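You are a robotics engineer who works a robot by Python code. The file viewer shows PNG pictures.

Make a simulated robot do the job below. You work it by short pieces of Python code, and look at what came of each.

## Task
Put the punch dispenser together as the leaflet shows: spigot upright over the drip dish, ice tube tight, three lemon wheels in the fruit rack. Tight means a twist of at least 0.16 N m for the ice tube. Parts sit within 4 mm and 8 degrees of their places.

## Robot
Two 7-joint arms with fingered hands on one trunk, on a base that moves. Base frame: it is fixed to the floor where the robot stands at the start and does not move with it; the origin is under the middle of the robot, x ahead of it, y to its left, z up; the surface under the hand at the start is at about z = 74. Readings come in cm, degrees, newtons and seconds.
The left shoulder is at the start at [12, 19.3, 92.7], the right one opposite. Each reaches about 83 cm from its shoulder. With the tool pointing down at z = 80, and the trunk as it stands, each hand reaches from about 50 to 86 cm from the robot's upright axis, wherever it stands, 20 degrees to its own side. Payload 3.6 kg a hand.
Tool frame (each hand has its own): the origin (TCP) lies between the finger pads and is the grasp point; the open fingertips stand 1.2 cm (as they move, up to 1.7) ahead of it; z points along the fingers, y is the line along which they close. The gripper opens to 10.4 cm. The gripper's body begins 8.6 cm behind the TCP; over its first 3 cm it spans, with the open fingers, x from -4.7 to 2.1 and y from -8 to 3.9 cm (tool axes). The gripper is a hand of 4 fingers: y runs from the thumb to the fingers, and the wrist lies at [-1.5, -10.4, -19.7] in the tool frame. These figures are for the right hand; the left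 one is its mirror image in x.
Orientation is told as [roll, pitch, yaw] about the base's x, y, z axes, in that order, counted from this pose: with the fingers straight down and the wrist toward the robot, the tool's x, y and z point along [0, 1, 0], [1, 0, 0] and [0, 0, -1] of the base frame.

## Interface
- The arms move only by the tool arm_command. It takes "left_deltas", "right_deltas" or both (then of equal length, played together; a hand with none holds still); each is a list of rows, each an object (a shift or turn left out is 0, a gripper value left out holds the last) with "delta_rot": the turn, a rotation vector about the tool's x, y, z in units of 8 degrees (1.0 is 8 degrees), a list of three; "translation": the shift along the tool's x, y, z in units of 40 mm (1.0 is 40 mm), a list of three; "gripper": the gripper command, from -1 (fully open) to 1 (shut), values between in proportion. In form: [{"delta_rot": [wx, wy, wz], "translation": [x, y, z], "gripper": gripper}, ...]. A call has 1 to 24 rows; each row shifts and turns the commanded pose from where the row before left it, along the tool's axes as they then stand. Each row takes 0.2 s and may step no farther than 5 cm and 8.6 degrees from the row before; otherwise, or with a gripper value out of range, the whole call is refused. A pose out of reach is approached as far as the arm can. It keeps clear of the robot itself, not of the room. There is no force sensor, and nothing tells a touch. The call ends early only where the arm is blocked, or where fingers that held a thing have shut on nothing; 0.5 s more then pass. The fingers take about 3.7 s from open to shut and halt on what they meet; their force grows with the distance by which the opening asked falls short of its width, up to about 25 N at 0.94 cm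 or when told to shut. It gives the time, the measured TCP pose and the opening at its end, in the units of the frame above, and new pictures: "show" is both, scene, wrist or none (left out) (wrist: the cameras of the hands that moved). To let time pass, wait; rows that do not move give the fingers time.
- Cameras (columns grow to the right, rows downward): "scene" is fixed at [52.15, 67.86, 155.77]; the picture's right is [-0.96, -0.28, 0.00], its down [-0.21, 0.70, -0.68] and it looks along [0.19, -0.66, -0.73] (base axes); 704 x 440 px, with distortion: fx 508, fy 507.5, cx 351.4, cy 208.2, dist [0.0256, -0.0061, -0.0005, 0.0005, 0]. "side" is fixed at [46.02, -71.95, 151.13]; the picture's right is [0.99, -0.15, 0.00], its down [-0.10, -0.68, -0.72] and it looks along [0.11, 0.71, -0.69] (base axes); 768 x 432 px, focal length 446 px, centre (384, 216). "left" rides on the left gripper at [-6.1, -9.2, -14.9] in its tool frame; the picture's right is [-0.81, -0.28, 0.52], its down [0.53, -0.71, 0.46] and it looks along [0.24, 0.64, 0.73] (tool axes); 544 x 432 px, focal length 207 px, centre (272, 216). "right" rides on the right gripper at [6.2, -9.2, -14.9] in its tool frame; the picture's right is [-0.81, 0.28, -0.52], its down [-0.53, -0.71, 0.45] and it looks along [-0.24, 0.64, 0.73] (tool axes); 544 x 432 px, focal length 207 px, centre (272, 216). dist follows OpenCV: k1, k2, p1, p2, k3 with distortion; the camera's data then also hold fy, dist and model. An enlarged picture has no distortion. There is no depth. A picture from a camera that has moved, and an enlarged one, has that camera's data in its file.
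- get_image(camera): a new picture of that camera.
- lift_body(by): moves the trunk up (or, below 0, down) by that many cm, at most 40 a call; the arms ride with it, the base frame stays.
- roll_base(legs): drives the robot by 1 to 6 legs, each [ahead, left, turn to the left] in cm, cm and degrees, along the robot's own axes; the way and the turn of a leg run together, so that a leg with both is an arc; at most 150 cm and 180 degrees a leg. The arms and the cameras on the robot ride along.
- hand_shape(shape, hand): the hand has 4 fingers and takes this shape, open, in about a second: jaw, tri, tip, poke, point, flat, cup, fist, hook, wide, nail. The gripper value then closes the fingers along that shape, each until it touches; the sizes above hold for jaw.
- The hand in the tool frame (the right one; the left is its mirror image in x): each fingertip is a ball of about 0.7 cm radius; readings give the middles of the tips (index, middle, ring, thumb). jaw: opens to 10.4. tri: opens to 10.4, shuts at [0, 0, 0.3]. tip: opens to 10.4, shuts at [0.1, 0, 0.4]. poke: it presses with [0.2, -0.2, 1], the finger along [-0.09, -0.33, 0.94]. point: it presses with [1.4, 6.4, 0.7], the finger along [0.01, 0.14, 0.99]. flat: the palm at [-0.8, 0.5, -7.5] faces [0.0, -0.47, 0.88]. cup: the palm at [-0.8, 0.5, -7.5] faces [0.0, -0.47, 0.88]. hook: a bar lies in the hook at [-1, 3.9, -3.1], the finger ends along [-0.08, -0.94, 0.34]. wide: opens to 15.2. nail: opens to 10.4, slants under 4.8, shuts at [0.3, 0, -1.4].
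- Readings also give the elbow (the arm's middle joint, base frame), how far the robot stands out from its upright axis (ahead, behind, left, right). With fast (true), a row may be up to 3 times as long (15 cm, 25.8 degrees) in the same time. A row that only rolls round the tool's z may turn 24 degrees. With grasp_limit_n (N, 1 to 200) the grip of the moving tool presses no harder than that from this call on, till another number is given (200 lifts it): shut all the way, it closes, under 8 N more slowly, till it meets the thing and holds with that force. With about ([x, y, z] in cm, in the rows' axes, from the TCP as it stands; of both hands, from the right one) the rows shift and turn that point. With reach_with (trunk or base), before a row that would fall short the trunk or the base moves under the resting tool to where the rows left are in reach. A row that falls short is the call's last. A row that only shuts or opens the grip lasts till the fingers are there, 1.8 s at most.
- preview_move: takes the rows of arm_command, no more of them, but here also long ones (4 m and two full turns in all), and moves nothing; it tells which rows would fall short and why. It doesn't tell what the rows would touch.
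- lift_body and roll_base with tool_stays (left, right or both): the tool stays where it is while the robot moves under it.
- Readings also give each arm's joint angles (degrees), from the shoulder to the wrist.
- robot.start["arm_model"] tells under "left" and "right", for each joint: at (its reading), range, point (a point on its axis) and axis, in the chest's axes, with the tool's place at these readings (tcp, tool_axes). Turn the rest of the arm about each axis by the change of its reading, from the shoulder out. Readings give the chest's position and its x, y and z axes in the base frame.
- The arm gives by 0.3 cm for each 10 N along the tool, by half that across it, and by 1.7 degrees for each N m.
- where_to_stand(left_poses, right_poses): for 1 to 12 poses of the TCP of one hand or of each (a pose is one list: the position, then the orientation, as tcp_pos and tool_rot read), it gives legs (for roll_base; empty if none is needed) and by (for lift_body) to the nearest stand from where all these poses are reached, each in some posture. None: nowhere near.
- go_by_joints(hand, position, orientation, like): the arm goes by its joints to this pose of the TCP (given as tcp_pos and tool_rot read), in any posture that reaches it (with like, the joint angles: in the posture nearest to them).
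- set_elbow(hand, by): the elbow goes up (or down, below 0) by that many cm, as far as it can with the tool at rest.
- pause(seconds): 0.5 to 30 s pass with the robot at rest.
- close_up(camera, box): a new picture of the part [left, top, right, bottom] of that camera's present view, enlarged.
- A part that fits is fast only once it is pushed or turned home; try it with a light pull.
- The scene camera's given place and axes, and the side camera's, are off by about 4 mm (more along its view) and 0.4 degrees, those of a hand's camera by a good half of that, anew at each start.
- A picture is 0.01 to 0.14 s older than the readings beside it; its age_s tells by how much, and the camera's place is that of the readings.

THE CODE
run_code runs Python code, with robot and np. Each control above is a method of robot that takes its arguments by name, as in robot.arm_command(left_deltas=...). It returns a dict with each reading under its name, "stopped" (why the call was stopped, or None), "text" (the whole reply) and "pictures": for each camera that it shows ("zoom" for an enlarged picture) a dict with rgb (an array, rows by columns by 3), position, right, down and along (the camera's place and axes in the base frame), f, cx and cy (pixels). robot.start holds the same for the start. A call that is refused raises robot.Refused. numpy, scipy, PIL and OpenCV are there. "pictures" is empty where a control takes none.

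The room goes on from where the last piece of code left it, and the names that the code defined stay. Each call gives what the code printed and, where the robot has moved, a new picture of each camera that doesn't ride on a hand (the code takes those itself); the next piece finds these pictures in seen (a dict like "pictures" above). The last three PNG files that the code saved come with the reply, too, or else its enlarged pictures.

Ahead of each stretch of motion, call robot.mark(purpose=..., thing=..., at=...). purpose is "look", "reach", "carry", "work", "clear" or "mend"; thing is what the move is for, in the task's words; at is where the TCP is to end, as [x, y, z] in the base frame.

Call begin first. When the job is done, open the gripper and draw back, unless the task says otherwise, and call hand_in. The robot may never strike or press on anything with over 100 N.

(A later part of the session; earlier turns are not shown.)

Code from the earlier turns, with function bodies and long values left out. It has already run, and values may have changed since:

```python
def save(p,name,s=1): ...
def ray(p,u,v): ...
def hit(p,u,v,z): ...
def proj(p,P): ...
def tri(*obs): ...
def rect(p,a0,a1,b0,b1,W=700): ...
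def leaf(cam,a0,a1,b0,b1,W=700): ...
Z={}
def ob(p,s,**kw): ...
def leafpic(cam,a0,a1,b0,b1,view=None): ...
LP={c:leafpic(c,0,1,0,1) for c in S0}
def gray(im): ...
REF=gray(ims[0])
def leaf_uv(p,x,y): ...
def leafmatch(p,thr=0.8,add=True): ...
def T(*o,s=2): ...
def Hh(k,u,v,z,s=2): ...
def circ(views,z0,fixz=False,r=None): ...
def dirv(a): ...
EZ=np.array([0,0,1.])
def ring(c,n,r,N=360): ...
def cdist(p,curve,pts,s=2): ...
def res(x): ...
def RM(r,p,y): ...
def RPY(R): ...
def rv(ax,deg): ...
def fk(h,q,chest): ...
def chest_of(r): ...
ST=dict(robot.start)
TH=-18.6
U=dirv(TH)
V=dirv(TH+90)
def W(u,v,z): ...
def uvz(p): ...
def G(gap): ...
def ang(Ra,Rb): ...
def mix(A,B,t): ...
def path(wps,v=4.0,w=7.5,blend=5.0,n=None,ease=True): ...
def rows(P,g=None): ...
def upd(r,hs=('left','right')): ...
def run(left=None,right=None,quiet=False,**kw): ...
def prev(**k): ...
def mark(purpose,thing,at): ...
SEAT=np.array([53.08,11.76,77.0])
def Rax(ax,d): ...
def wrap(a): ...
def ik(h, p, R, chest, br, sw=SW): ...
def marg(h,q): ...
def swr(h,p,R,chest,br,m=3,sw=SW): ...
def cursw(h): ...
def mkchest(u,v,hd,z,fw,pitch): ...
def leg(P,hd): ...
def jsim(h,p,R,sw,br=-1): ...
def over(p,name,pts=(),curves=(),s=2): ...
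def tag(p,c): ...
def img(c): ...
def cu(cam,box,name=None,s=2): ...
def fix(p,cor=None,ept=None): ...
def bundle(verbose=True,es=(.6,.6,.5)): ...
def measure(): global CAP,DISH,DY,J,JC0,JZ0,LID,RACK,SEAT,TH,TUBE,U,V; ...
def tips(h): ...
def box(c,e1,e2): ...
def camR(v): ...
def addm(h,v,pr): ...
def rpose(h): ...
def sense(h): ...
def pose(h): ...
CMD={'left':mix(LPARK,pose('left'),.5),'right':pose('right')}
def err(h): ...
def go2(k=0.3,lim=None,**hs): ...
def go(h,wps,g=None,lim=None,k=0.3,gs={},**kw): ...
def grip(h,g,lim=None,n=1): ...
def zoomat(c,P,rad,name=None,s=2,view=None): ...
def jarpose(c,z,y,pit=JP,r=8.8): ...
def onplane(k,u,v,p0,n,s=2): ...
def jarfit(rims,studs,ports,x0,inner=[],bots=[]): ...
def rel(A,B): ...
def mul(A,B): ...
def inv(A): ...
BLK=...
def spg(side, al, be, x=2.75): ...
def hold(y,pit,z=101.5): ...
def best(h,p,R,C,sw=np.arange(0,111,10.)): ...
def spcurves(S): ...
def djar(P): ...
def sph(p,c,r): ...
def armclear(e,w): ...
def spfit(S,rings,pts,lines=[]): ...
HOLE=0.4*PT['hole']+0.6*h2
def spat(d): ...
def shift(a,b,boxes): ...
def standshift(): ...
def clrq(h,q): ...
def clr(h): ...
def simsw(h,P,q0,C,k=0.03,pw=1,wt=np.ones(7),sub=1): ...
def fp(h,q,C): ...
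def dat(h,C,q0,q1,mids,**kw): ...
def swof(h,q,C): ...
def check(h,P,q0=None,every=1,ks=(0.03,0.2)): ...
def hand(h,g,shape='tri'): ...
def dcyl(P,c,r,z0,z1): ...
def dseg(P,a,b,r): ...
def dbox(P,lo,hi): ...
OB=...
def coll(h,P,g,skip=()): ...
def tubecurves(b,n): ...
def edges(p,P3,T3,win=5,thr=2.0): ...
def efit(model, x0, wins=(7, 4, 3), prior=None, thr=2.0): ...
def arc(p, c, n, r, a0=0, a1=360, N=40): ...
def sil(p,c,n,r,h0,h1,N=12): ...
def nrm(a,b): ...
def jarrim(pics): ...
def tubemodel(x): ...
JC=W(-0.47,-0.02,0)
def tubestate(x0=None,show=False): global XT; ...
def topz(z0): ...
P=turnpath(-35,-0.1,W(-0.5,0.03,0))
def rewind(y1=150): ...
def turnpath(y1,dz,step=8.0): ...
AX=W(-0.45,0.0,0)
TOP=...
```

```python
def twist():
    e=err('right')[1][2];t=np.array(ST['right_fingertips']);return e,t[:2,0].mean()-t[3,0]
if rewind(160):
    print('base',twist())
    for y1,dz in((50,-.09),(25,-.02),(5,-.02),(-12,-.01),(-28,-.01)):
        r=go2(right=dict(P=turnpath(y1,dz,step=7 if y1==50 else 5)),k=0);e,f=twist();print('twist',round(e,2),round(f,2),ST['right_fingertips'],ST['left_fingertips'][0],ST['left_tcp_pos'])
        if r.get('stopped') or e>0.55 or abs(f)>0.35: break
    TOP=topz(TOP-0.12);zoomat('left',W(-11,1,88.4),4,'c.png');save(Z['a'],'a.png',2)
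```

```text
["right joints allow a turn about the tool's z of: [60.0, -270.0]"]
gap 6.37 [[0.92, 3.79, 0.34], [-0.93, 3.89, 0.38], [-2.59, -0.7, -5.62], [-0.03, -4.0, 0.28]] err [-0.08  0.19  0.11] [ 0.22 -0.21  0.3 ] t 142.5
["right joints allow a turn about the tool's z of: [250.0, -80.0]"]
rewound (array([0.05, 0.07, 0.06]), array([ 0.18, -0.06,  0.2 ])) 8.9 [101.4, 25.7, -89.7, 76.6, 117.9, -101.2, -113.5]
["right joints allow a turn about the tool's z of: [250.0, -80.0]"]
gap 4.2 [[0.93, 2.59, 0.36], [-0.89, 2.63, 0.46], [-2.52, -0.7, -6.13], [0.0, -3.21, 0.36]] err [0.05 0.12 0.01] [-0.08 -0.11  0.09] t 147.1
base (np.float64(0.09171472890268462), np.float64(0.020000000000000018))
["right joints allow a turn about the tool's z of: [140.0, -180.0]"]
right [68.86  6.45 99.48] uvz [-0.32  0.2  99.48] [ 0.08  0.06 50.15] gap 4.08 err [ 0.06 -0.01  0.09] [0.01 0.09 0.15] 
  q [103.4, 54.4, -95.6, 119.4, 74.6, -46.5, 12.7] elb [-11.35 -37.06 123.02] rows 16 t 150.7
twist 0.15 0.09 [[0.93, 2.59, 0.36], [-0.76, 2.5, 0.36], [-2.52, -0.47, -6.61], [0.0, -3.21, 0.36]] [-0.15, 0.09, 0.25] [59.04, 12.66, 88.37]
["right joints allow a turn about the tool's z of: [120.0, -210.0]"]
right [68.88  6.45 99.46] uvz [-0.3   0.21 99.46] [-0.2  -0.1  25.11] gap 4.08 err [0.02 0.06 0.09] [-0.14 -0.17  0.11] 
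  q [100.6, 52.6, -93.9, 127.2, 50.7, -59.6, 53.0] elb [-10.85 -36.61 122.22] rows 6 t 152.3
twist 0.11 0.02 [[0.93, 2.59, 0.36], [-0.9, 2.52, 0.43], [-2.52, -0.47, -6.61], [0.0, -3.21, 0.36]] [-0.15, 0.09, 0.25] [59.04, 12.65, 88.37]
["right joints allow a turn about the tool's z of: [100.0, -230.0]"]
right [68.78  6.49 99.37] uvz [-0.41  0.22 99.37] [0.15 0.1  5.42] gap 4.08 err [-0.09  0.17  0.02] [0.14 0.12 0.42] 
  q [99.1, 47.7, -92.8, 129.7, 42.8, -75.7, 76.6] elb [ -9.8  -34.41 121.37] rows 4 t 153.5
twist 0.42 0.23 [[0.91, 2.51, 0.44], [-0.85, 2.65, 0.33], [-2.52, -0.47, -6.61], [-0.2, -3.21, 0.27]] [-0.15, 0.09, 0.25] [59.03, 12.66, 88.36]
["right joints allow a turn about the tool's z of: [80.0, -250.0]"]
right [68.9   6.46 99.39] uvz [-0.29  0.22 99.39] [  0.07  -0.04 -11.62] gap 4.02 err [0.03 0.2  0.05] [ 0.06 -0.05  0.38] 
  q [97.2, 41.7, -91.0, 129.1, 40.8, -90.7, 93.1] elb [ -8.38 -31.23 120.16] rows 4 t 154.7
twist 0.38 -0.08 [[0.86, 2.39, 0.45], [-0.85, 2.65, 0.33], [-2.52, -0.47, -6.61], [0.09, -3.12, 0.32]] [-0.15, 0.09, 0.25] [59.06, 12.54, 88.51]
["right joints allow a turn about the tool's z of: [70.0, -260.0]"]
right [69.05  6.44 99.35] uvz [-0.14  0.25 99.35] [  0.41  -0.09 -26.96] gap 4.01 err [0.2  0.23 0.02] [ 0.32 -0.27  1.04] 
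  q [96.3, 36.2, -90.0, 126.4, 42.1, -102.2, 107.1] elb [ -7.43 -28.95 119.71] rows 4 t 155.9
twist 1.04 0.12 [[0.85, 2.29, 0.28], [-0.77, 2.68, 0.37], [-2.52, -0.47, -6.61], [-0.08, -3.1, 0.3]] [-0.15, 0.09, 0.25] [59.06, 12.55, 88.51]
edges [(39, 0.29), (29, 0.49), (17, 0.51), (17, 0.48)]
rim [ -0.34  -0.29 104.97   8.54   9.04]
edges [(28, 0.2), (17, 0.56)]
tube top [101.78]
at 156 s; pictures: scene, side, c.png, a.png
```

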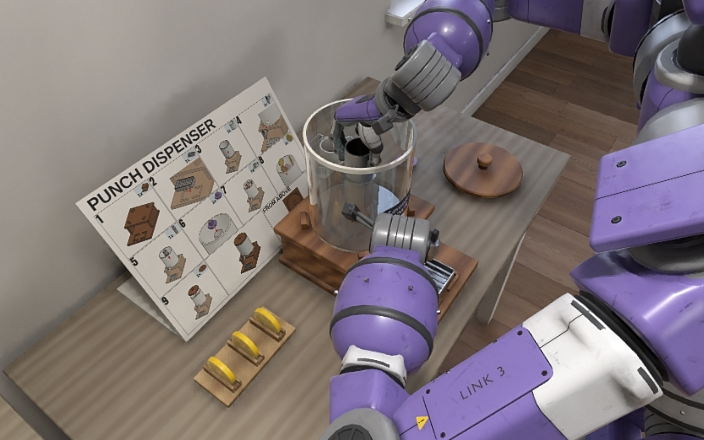

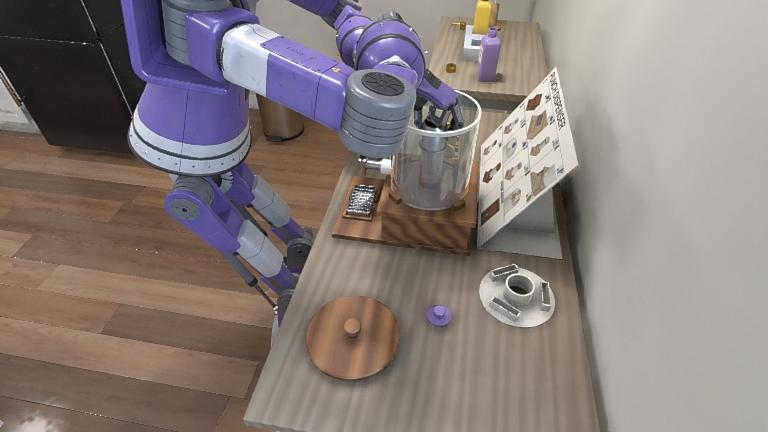

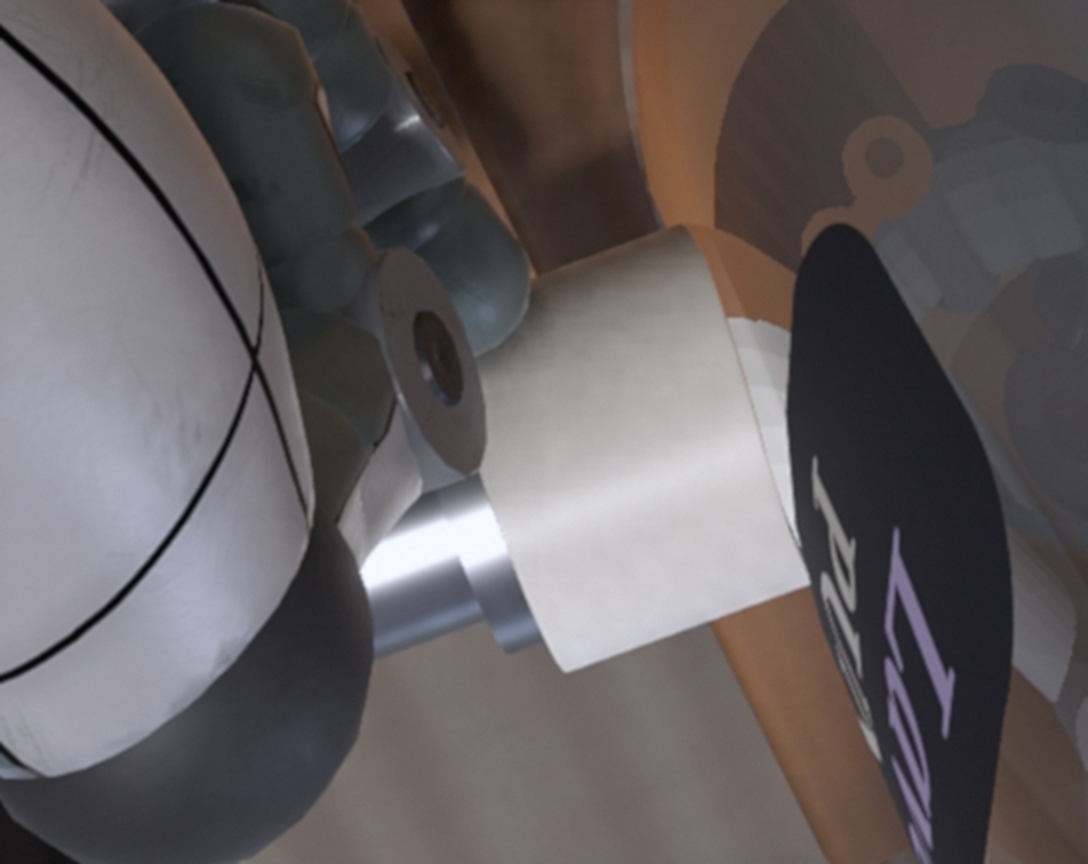

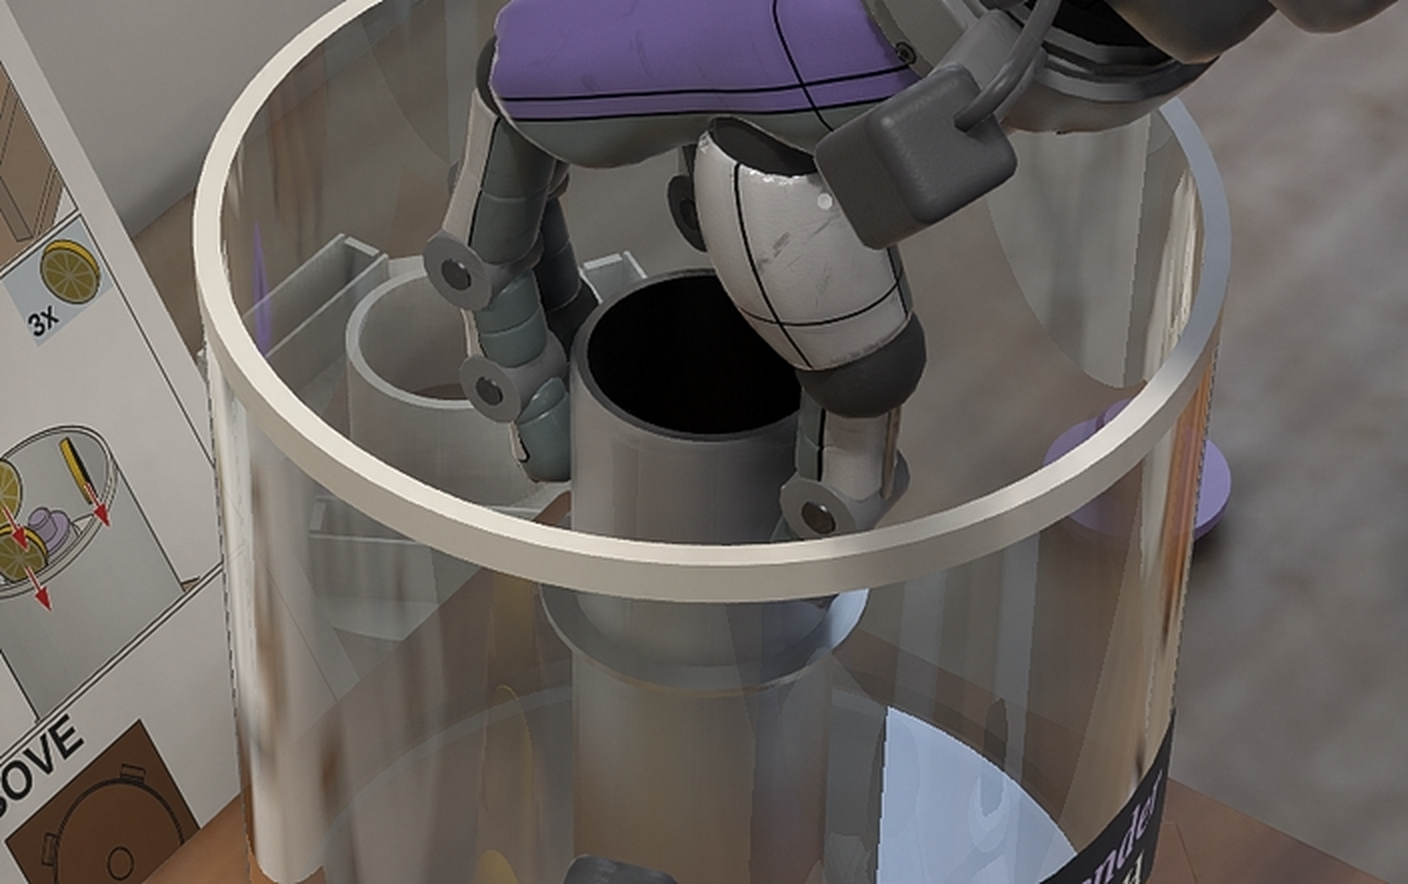

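```python
import inspect
print(OB)
save(img('scene'),'a.png',2); save(img('side'),'b.png',2)
```

```text
{'jar': <function <lambda> at 0x7f0d38d6e2a0>, 'pipe': <function <lambda> at 0x7f0d38d6d940>, 'body': <function <lambda> at 0x7f0d38d6d760>, 'port': <function <lambda> at 0x7f0d38d6c400>, 'stand': <function <lambda> at 0x7f0d38d6d260>, 'table': <function <lambda> at 0x7f0d38d6d6c0>}
at 156 s; pictures: a.png, b.png
```

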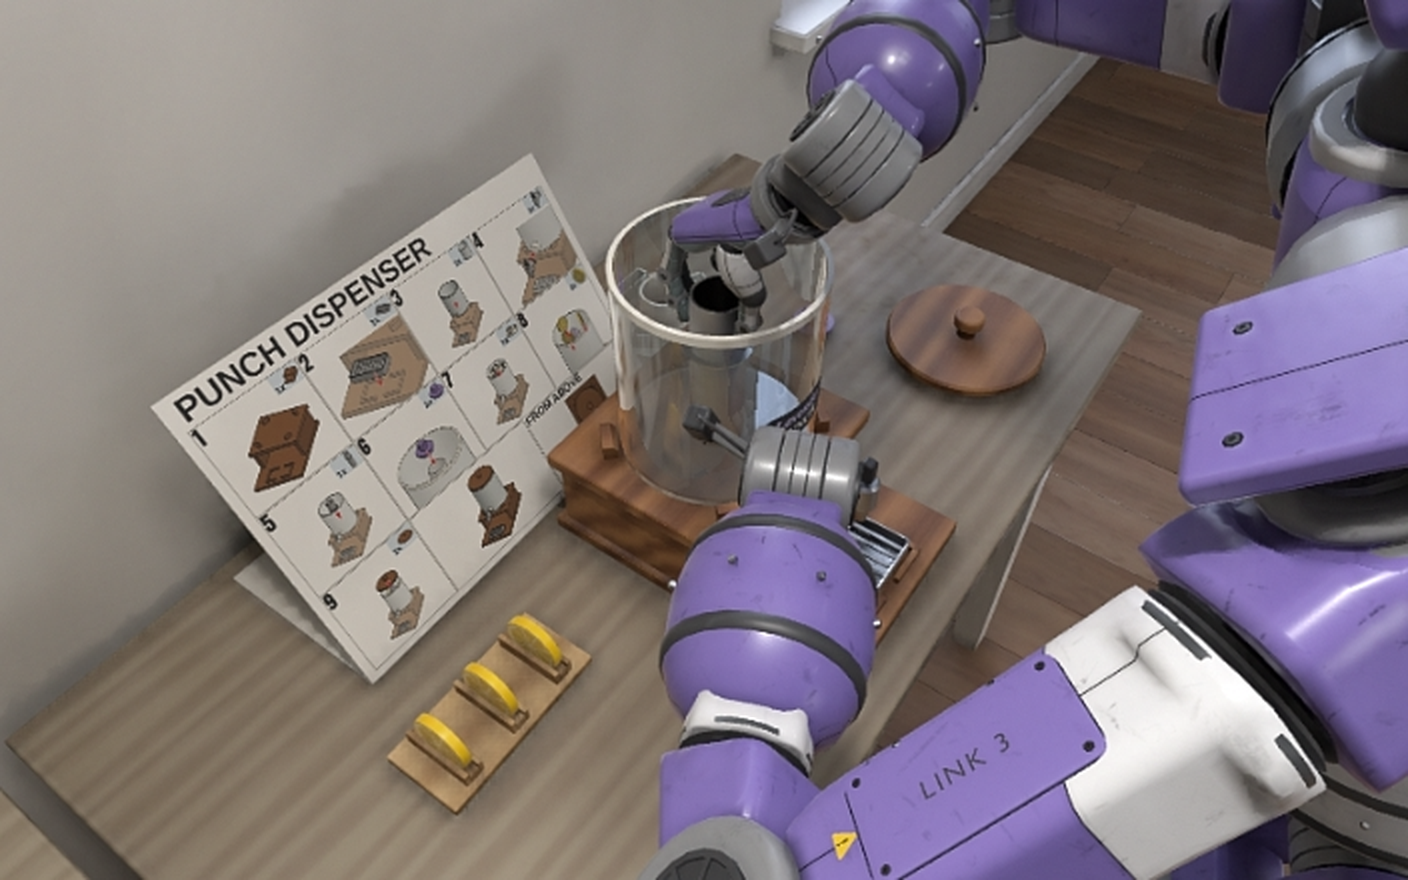

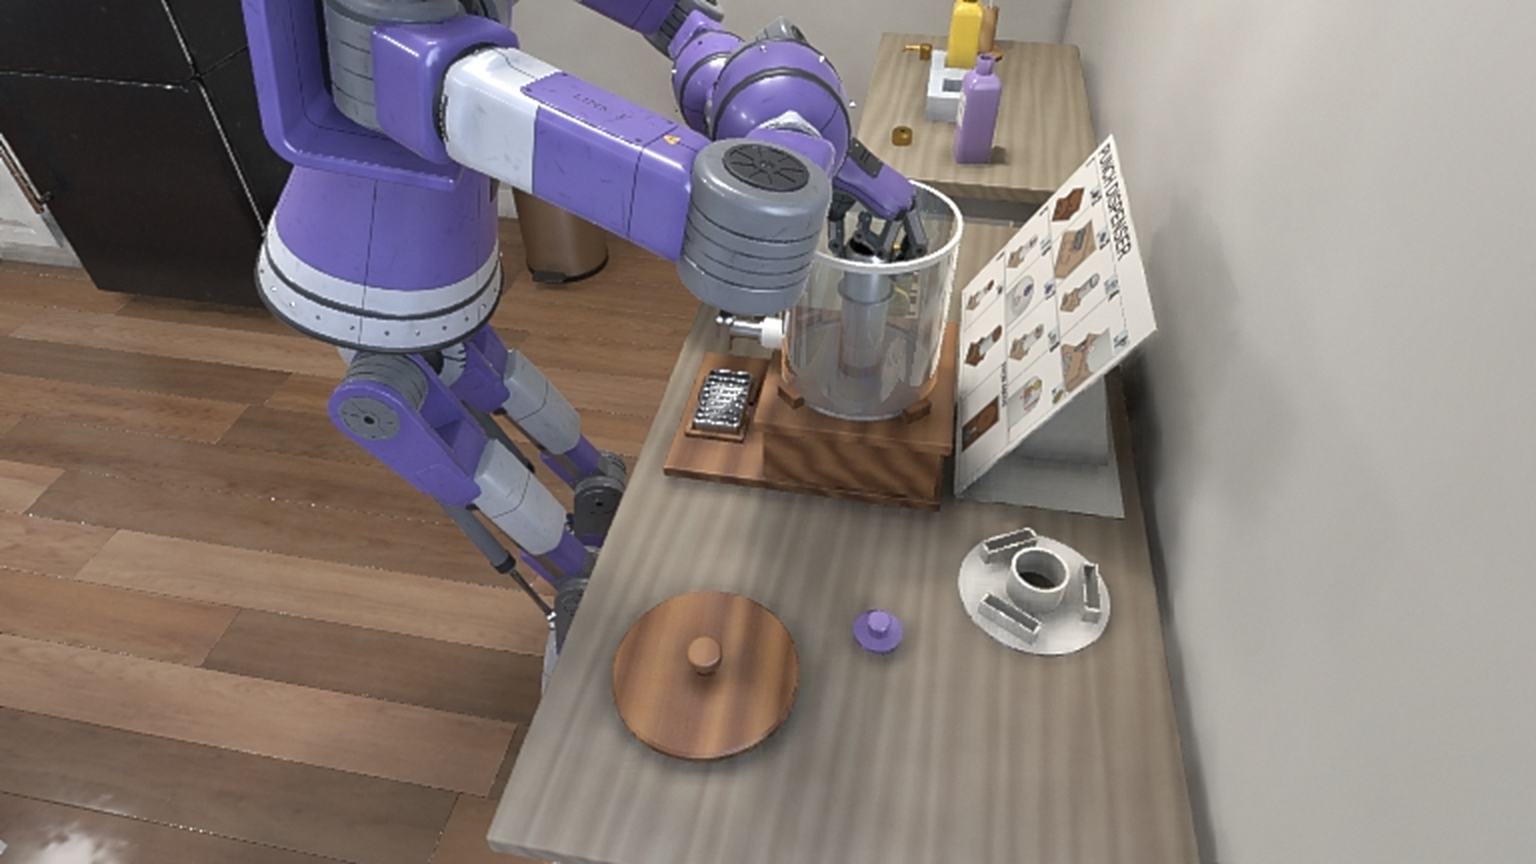

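```python
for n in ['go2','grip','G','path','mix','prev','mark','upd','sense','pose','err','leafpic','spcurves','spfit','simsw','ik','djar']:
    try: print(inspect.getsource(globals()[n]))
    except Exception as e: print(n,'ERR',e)
print(type(REF),getattr(REF,'shape',None), type(LP))
print(HOLE, uvz(HOLE), JC)
```

```text
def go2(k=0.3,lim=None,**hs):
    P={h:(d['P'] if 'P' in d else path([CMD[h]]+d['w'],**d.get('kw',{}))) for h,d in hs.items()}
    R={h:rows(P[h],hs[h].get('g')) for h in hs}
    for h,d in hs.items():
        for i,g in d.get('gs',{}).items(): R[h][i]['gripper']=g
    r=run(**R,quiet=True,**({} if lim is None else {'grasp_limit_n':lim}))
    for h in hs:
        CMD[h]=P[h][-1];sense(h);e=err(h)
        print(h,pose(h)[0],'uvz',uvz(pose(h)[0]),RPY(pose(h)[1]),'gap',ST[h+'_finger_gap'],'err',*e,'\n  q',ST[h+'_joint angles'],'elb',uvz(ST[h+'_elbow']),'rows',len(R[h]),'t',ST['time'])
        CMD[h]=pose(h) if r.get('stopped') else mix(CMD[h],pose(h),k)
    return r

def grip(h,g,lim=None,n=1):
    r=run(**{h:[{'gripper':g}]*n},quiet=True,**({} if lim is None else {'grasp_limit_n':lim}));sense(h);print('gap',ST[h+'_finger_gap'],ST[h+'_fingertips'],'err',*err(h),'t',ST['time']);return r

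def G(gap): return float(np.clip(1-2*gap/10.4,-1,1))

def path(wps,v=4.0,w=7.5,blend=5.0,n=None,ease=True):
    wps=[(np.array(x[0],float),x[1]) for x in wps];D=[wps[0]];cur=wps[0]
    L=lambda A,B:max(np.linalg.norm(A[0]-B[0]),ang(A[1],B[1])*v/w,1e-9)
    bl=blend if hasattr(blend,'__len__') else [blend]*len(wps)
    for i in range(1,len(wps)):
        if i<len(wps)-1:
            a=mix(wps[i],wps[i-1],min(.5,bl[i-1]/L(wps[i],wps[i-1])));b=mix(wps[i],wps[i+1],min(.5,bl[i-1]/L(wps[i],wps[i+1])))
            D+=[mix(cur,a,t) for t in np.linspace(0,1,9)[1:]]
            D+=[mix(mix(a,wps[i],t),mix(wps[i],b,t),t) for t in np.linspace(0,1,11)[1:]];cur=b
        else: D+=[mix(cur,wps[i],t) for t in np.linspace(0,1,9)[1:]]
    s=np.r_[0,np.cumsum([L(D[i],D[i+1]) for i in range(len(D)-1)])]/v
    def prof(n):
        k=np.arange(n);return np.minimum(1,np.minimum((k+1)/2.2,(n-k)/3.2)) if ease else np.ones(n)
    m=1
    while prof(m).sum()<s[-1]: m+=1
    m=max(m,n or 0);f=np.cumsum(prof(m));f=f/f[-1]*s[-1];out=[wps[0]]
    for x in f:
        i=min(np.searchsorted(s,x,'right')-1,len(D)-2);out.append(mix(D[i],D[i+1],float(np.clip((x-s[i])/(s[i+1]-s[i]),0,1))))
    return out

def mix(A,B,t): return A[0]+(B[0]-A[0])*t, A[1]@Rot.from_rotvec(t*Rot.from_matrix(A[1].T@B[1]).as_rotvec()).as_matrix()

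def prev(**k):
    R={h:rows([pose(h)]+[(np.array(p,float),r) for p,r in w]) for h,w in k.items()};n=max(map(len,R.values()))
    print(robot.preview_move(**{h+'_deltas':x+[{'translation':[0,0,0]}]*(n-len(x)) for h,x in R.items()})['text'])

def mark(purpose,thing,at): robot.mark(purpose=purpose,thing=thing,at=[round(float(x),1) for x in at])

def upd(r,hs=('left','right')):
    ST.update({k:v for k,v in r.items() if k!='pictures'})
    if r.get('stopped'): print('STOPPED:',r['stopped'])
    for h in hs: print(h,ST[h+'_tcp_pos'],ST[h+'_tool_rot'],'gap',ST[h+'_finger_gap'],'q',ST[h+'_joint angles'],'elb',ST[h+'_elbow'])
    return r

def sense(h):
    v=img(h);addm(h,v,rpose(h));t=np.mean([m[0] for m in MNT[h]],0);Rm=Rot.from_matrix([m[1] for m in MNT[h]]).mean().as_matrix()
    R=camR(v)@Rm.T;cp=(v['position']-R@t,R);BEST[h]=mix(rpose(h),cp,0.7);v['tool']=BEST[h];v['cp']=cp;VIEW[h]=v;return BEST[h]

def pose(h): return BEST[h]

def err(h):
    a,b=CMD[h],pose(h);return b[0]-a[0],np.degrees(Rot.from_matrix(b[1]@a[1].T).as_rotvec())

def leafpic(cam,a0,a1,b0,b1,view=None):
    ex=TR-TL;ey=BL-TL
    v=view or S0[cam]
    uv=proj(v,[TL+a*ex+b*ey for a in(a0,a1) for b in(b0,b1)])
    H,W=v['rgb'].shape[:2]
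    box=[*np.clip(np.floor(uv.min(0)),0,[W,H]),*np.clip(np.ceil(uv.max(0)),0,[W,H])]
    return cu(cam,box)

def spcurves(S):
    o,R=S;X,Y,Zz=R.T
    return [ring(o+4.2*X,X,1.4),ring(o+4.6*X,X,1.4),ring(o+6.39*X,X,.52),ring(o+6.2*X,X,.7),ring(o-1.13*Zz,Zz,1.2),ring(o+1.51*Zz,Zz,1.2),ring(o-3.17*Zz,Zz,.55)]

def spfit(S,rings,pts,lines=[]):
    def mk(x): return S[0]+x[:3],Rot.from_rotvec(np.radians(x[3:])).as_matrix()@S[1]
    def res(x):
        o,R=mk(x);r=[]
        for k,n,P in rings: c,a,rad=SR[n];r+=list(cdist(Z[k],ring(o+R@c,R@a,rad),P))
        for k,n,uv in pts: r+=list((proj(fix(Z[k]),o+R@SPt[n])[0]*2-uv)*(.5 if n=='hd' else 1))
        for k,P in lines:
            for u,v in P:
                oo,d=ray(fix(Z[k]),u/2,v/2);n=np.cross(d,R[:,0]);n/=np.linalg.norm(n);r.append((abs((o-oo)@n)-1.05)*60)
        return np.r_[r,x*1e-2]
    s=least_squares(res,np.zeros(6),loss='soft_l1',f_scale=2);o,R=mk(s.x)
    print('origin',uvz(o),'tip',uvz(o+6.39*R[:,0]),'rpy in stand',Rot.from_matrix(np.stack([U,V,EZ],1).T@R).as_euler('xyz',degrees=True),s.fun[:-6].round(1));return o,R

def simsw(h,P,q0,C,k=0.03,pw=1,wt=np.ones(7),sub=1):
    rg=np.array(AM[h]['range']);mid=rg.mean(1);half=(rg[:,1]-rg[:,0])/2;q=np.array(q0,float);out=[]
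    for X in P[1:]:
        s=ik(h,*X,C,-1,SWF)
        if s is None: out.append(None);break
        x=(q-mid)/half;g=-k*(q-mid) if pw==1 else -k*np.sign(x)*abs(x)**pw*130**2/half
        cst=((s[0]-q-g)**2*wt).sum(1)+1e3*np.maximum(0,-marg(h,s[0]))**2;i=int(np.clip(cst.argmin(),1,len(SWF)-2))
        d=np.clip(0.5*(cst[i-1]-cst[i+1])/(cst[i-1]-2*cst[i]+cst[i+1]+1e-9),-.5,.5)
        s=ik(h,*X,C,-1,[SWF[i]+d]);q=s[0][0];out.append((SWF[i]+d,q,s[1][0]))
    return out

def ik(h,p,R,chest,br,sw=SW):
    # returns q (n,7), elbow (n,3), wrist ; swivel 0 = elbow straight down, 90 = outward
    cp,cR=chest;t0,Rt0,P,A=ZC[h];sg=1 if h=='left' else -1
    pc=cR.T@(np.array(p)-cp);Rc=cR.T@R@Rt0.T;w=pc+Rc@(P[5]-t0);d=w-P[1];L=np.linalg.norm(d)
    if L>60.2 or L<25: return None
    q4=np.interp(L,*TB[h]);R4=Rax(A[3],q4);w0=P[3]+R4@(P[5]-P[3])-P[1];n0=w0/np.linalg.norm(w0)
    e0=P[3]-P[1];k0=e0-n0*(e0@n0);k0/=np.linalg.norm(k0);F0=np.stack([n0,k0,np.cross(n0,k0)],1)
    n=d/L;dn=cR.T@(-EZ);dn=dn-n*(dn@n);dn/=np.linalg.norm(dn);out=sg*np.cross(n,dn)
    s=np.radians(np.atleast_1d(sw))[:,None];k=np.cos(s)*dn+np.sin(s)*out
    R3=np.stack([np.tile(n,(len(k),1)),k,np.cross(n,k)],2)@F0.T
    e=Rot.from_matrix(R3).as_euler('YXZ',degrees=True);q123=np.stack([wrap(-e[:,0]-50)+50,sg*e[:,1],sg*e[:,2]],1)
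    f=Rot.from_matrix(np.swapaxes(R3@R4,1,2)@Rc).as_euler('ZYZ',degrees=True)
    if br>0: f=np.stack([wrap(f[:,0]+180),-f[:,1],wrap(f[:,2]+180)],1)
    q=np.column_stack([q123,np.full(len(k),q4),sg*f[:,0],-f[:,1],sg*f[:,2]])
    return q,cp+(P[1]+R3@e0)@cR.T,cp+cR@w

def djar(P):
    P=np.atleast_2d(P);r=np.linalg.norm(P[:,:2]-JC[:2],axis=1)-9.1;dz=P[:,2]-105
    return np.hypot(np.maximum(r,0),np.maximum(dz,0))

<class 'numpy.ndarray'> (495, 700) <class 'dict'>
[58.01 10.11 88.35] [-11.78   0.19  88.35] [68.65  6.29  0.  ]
at 156 s; pictures: none, as the robot has not moved
```

```python
p=cu('scene',[190,175,260,270],'a.png')
p=cu('scene',[235,140,315,225],'b.png')
Z['sp']=zoomat('side',W(-13.5,0,88.5),7,'c.png')
```

```text
at 156 s; pictures: a.png, b.png, c.png
```

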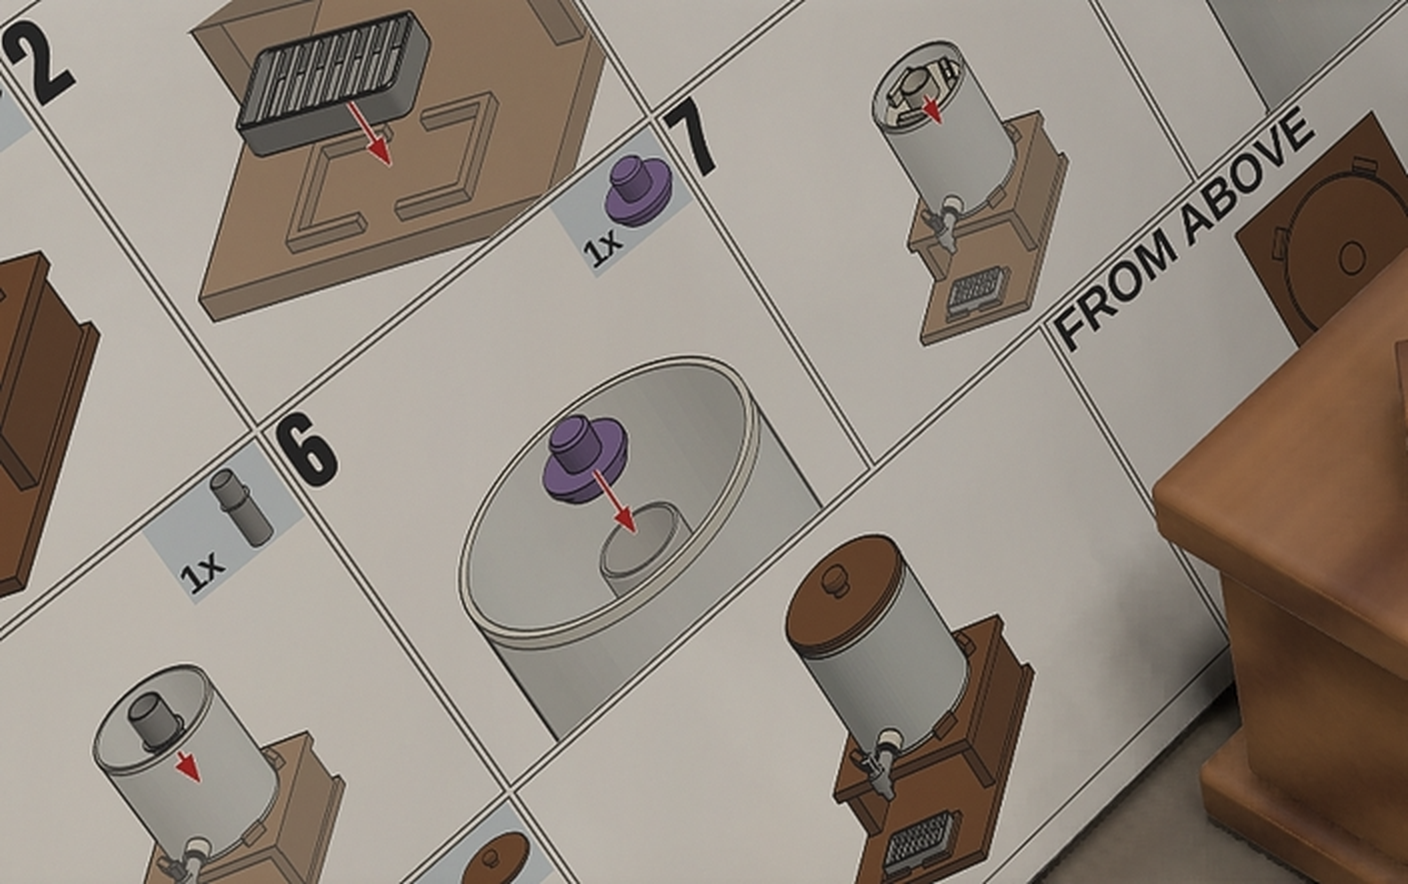

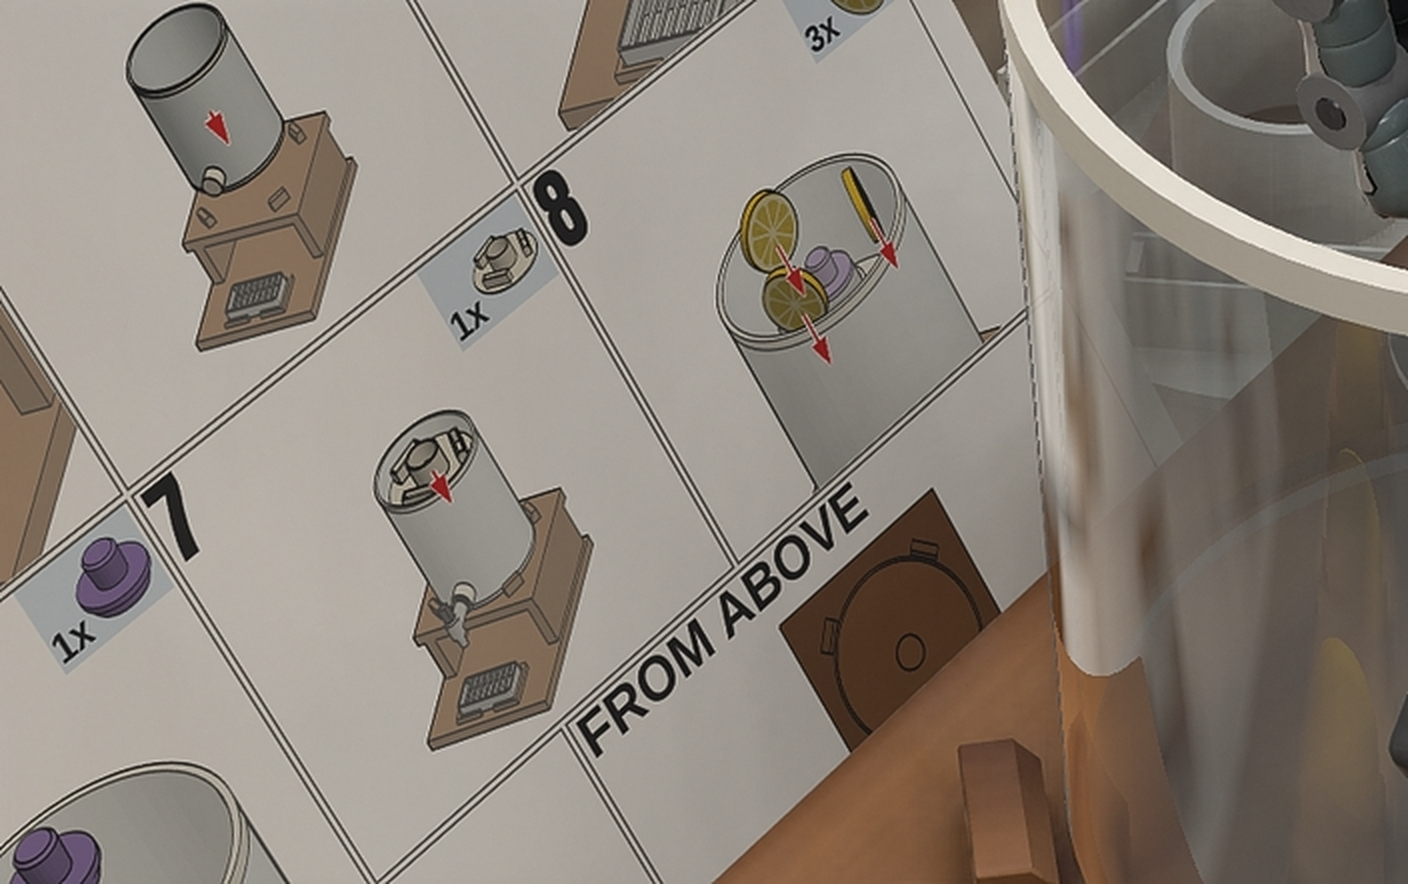

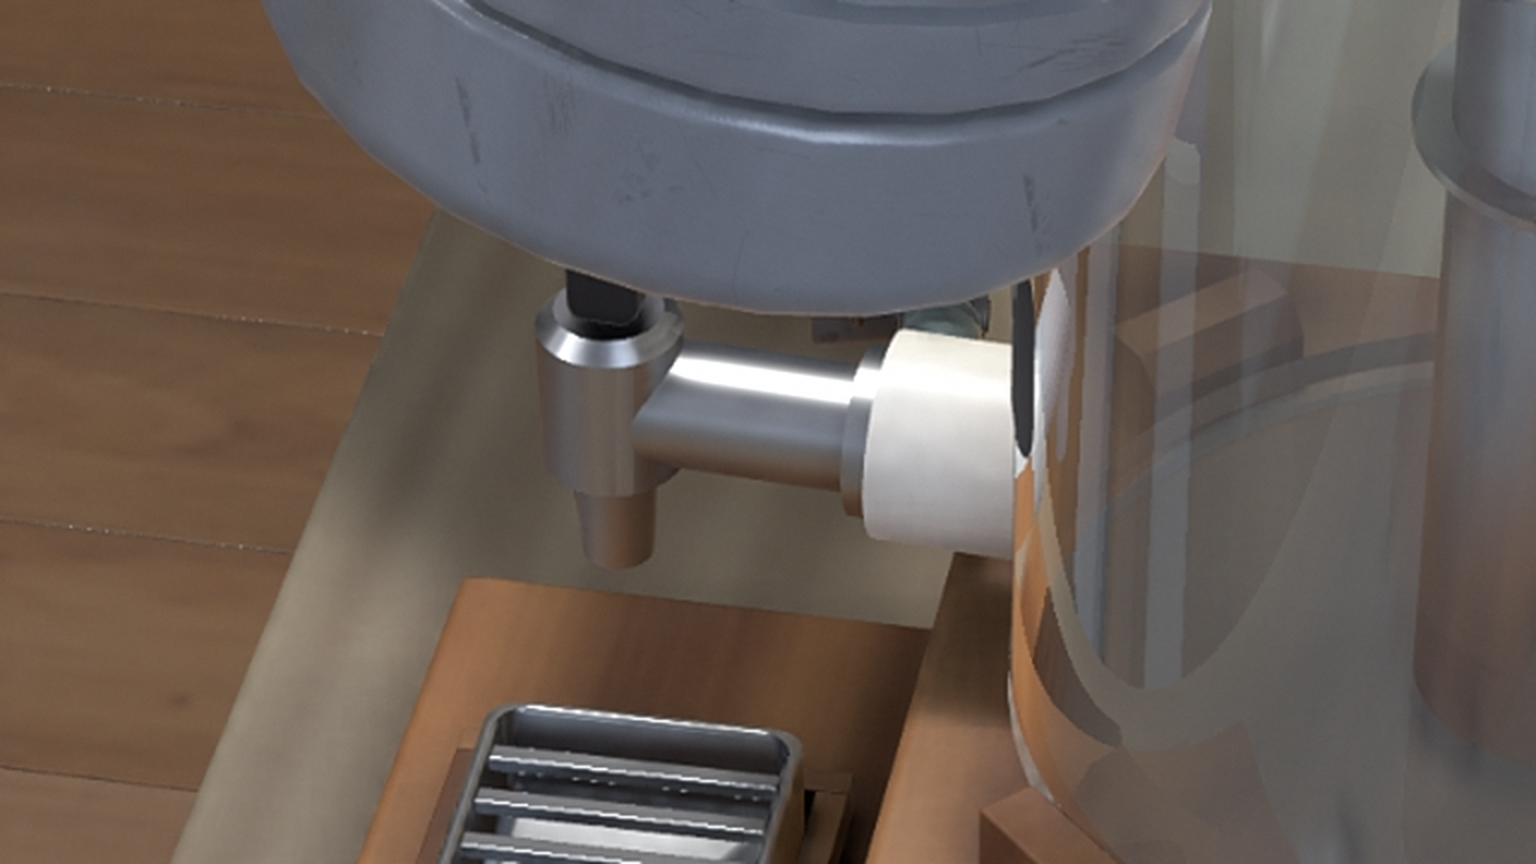

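```python
def spstate(pics,x0=(-16.3,0.3)):
    def model(x):
        o=W(x[0],x[1],88.35);L=[]
        for p in pics: L+=[arc(p,o+1.51*EZ,EZ,1.2,-80,80,24),arc(p,o-3.17*EZ,EZ,.55,-70,70,14),sil(p,o,EZ,1.2,-0.8,1.3,6)]
        return L
    x=efit(model,x0,wins=(12,6,3,2),thr=2);print('spigot',x);return x
xs=spstate([Z['sp']])
Rs=np.stack([U,V,EZ],1)
over(Z['sp'],'a.png',[],spcurves((W(*xs,88.35),Rs)))
z=topz(101.8)
print('cmd',uvz(CMD['right'][0]),RPY(CMD['right'][1]),'act',uvz(pose('right')[0]),RPY(pose('right')[1]))
print('cmd',uvz(CMD['left'][0]),RPY(CMD['left'][1]),'act',uvz(pose('left')[0]),RPY(pose('left')[1]), [uvz(t) for t in tips('left')])
print(SEAT,uvz(SEAT), BLK)
```

```text
edges [(24, 0.44), (13, 1.53), (6, 0.88)]
spigot [-16.23   0.63]
edges [(40, 0.28), (29, 0.44), (17, 0.49), (17, 0.52)]
rim [ -0.33  -0.29 104.97   8.53   9.04]
edges [(28, 0.18), (16, 0.57)]
tube top [101.78]
cmd [-0.25 -0.03 99.33] [  0.   0. -28.] act [-0.14  0.25 99.35] [  0.41  -0.09 -26.96]
cmd [-11.45   2.89  88.39] [-14.    66.    71.31] act [-11.57   2.91  88.35] [-14.44  65.71  70.79] [array([-11.37,   2.76,  88.19]), array([-13.53,   6.67,  90.5 ]), array([-15.31,   6.97,  90.94]), array([-12.01,   6.56,  90.35])]
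[53.14 11.6  76.49] [-16.87   0.04  76.49] [[ 7.28 -5.47 84.85]
 [ 5.07 -7.67 84.85]
 [-7.98 -5.5  84.85]
 [-6.05 -7.12 84.85]
 [-7.92  5.59 84.85]
 [-5.7   7.72 84.85]
 [ 5.12  7.72 84.85]
 [ 7.28  5.72 84.85]]
at 156 s; pictures: a.png
```

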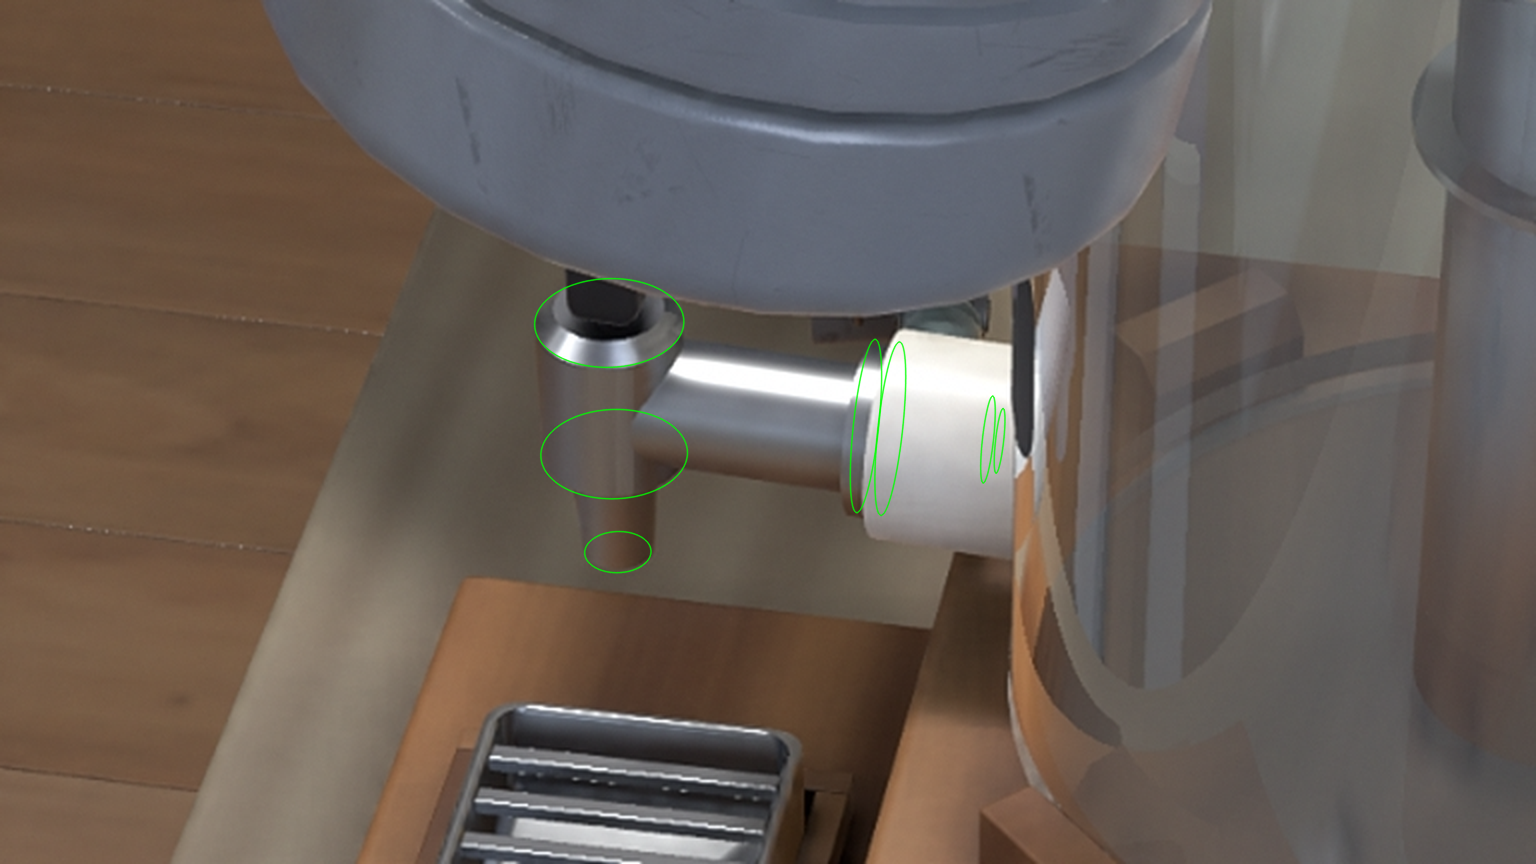

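```python
mark('work','jar',W(-0.17,0.55,99.35))
pr=(W(-0.17,0.55,99.35),RM(0,0,-24.0));pl_=(pose('left')[0]-0.31*V,CMD['left'][1])
go2(left=dict(w=[pl_],kw=dict(n=5)),right=dict(w=[pr],kw=dict(n=5)),k=0)
Z['sp']=zoomat('side',W(-13.5,0,88.5),7);xs=spstate([Z['sp']],(-16.25,0.2))
over(Z['sp'],'a.png',[],spcurves((W(*xs,88.35),Rs)))
z=topz(101.8);print(ST['right_fingertips'],[uvz(t) for t in tips('left')][0])
```

```text
["left joints allow a turn about the tool's z of: [90.0, -40.0]", "right joints allow a turn about the tool's z of: [70.0, -260.0]"]
left [59.03 12.19 88.45] uvz [-11.47   2.48  88.45] [-13.34  66.06  71.8 ] gap 0.0 err [ 0.06 -0.14  0.09] [ 0.02  0.27 -0.11] 
  q [57.8, 40.6, -75.2, 122.9, 50.0, -62.6, 164.5] elb [-32.27  40.32 105.85] rows 5 t 157.4
right [69.15  6.91 99.45] uvz [-0.2   0.72 99.45] [  0.12   0.07 -24.12] gap 3.75 err [0.03 0.17 0.1 ] [ 0.13  0.01 -0.12] 
  q [96.5, 36.1, -90.2, 126.1, 42.0, -100.4, 104.5] elb [ -7.24 -28.4  119.91] rows 5 t 157.4
edges [(24, 0.25), (14, 1.26), (5, 0.77)]
spigot [-16.37  -0.05]
edges [(38, 0.27), (29, 0.47), (15, 0.31), (14, 0.6)]
rim [ -0.44  -0.23 104.97   8.53   9.04]
edges [(24, 0.25), (24, 0.38)]
tube top [101.78]
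[[0.81, 2.19, 0.45], [-0.88, 2.61, 0.42], [-2.52, -0.47, -6.61], [0.37, -2.87, 0.3]] [-11.11   2.34  89.51]
at 157 s; pictures: scene, side, a.png
```

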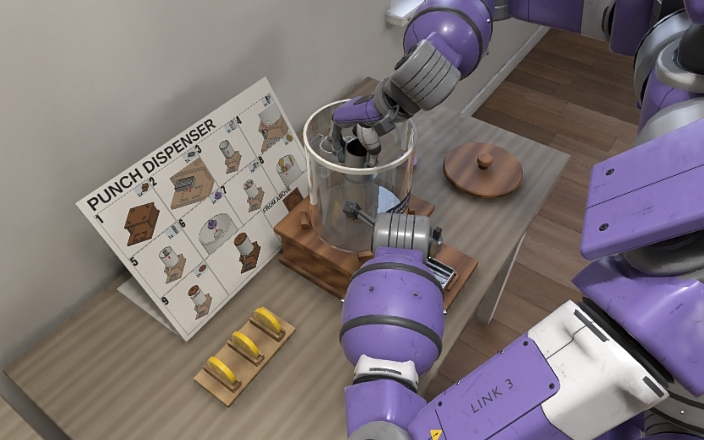

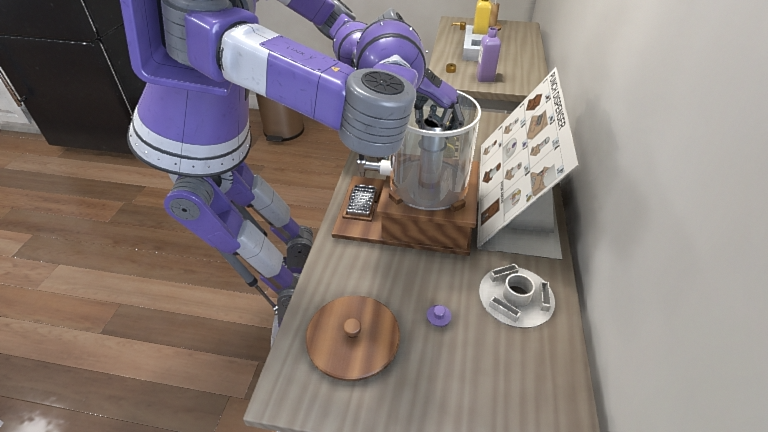

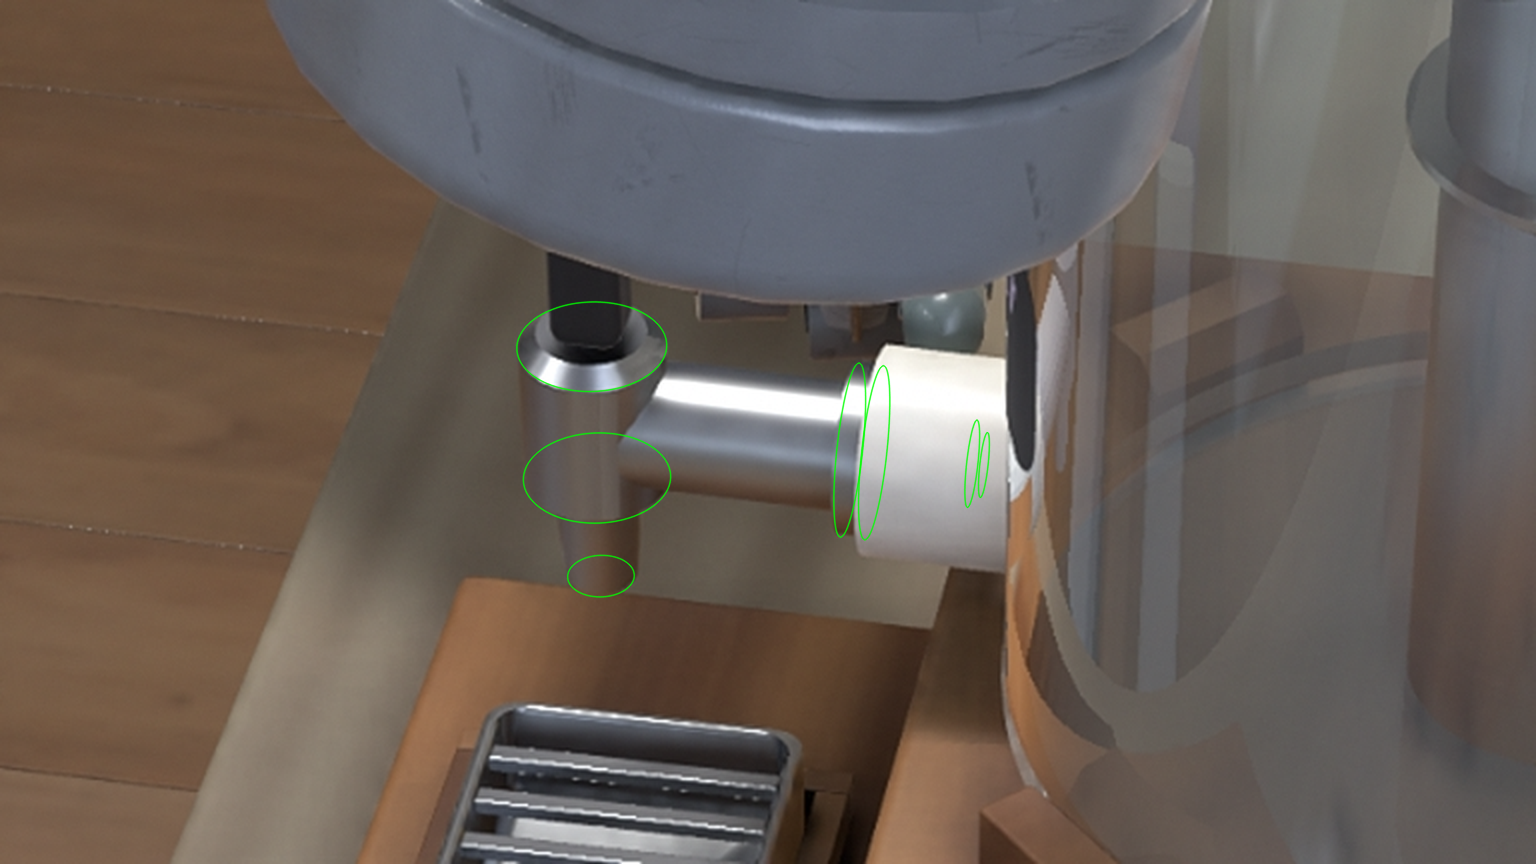

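```python
C=chest_of(ST)
print('CAP',uvz(CAP),'RACK',uvz(RACK),'LID',uvz(LID))
for nm,p_ in(('cap',np.r_[CAP[:2],76.5]),('rack',np.r_[RACK[:2],77.4]),('lid',np.r_[LID[:2],78]),('jar103',JC+103.4*EZ),('jar100',JC+99.6*EZ),('jar111',JC+111*EZ)):
    print(nm,{y:swr('right',p_,RM(0,0,y),C,-1) for y in(-50,-35,-25,-10,10,25,35,50,70)})
for nm,p_ in(('lem1',W(2.2,24,79.8)),('lem3',W(2.2,34.8,79.8)),('wait',W(-6,32,95))):
    print(nm,{a:swr('left',p_,rv(V,a)@RM(0,0,TH-90),C,-1) for a in(0,-15,-30,-45,-60)})
print('over jar',{y:swr('left',JC+103*EZ,RM(0,0,y),C,-1) for y in range(-200,101,20)})
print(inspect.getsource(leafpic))
p7=leafpic('scene',0.49,0.76,0.40,0.70);save(rect(fix(p7),0.49,0.76,0.40,0.70,1100),'a.png')
p8=leafpic('scene',0.73,1.0,0.40,0.70);save(rect(fix(p8),0.73,1.0,0.40,0.70,1100),'b.png')
```

```text
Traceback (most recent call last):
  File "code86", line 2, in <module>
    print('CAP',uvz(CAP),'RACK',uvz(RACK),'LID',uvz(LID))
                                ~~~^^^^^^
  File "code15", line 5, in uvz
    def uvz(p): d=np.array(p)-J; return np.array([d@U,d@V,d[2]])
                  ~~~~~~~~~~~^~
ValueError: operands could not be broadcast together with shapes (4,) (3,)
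at 157 s; pictures: none, as the robot has not moved
```

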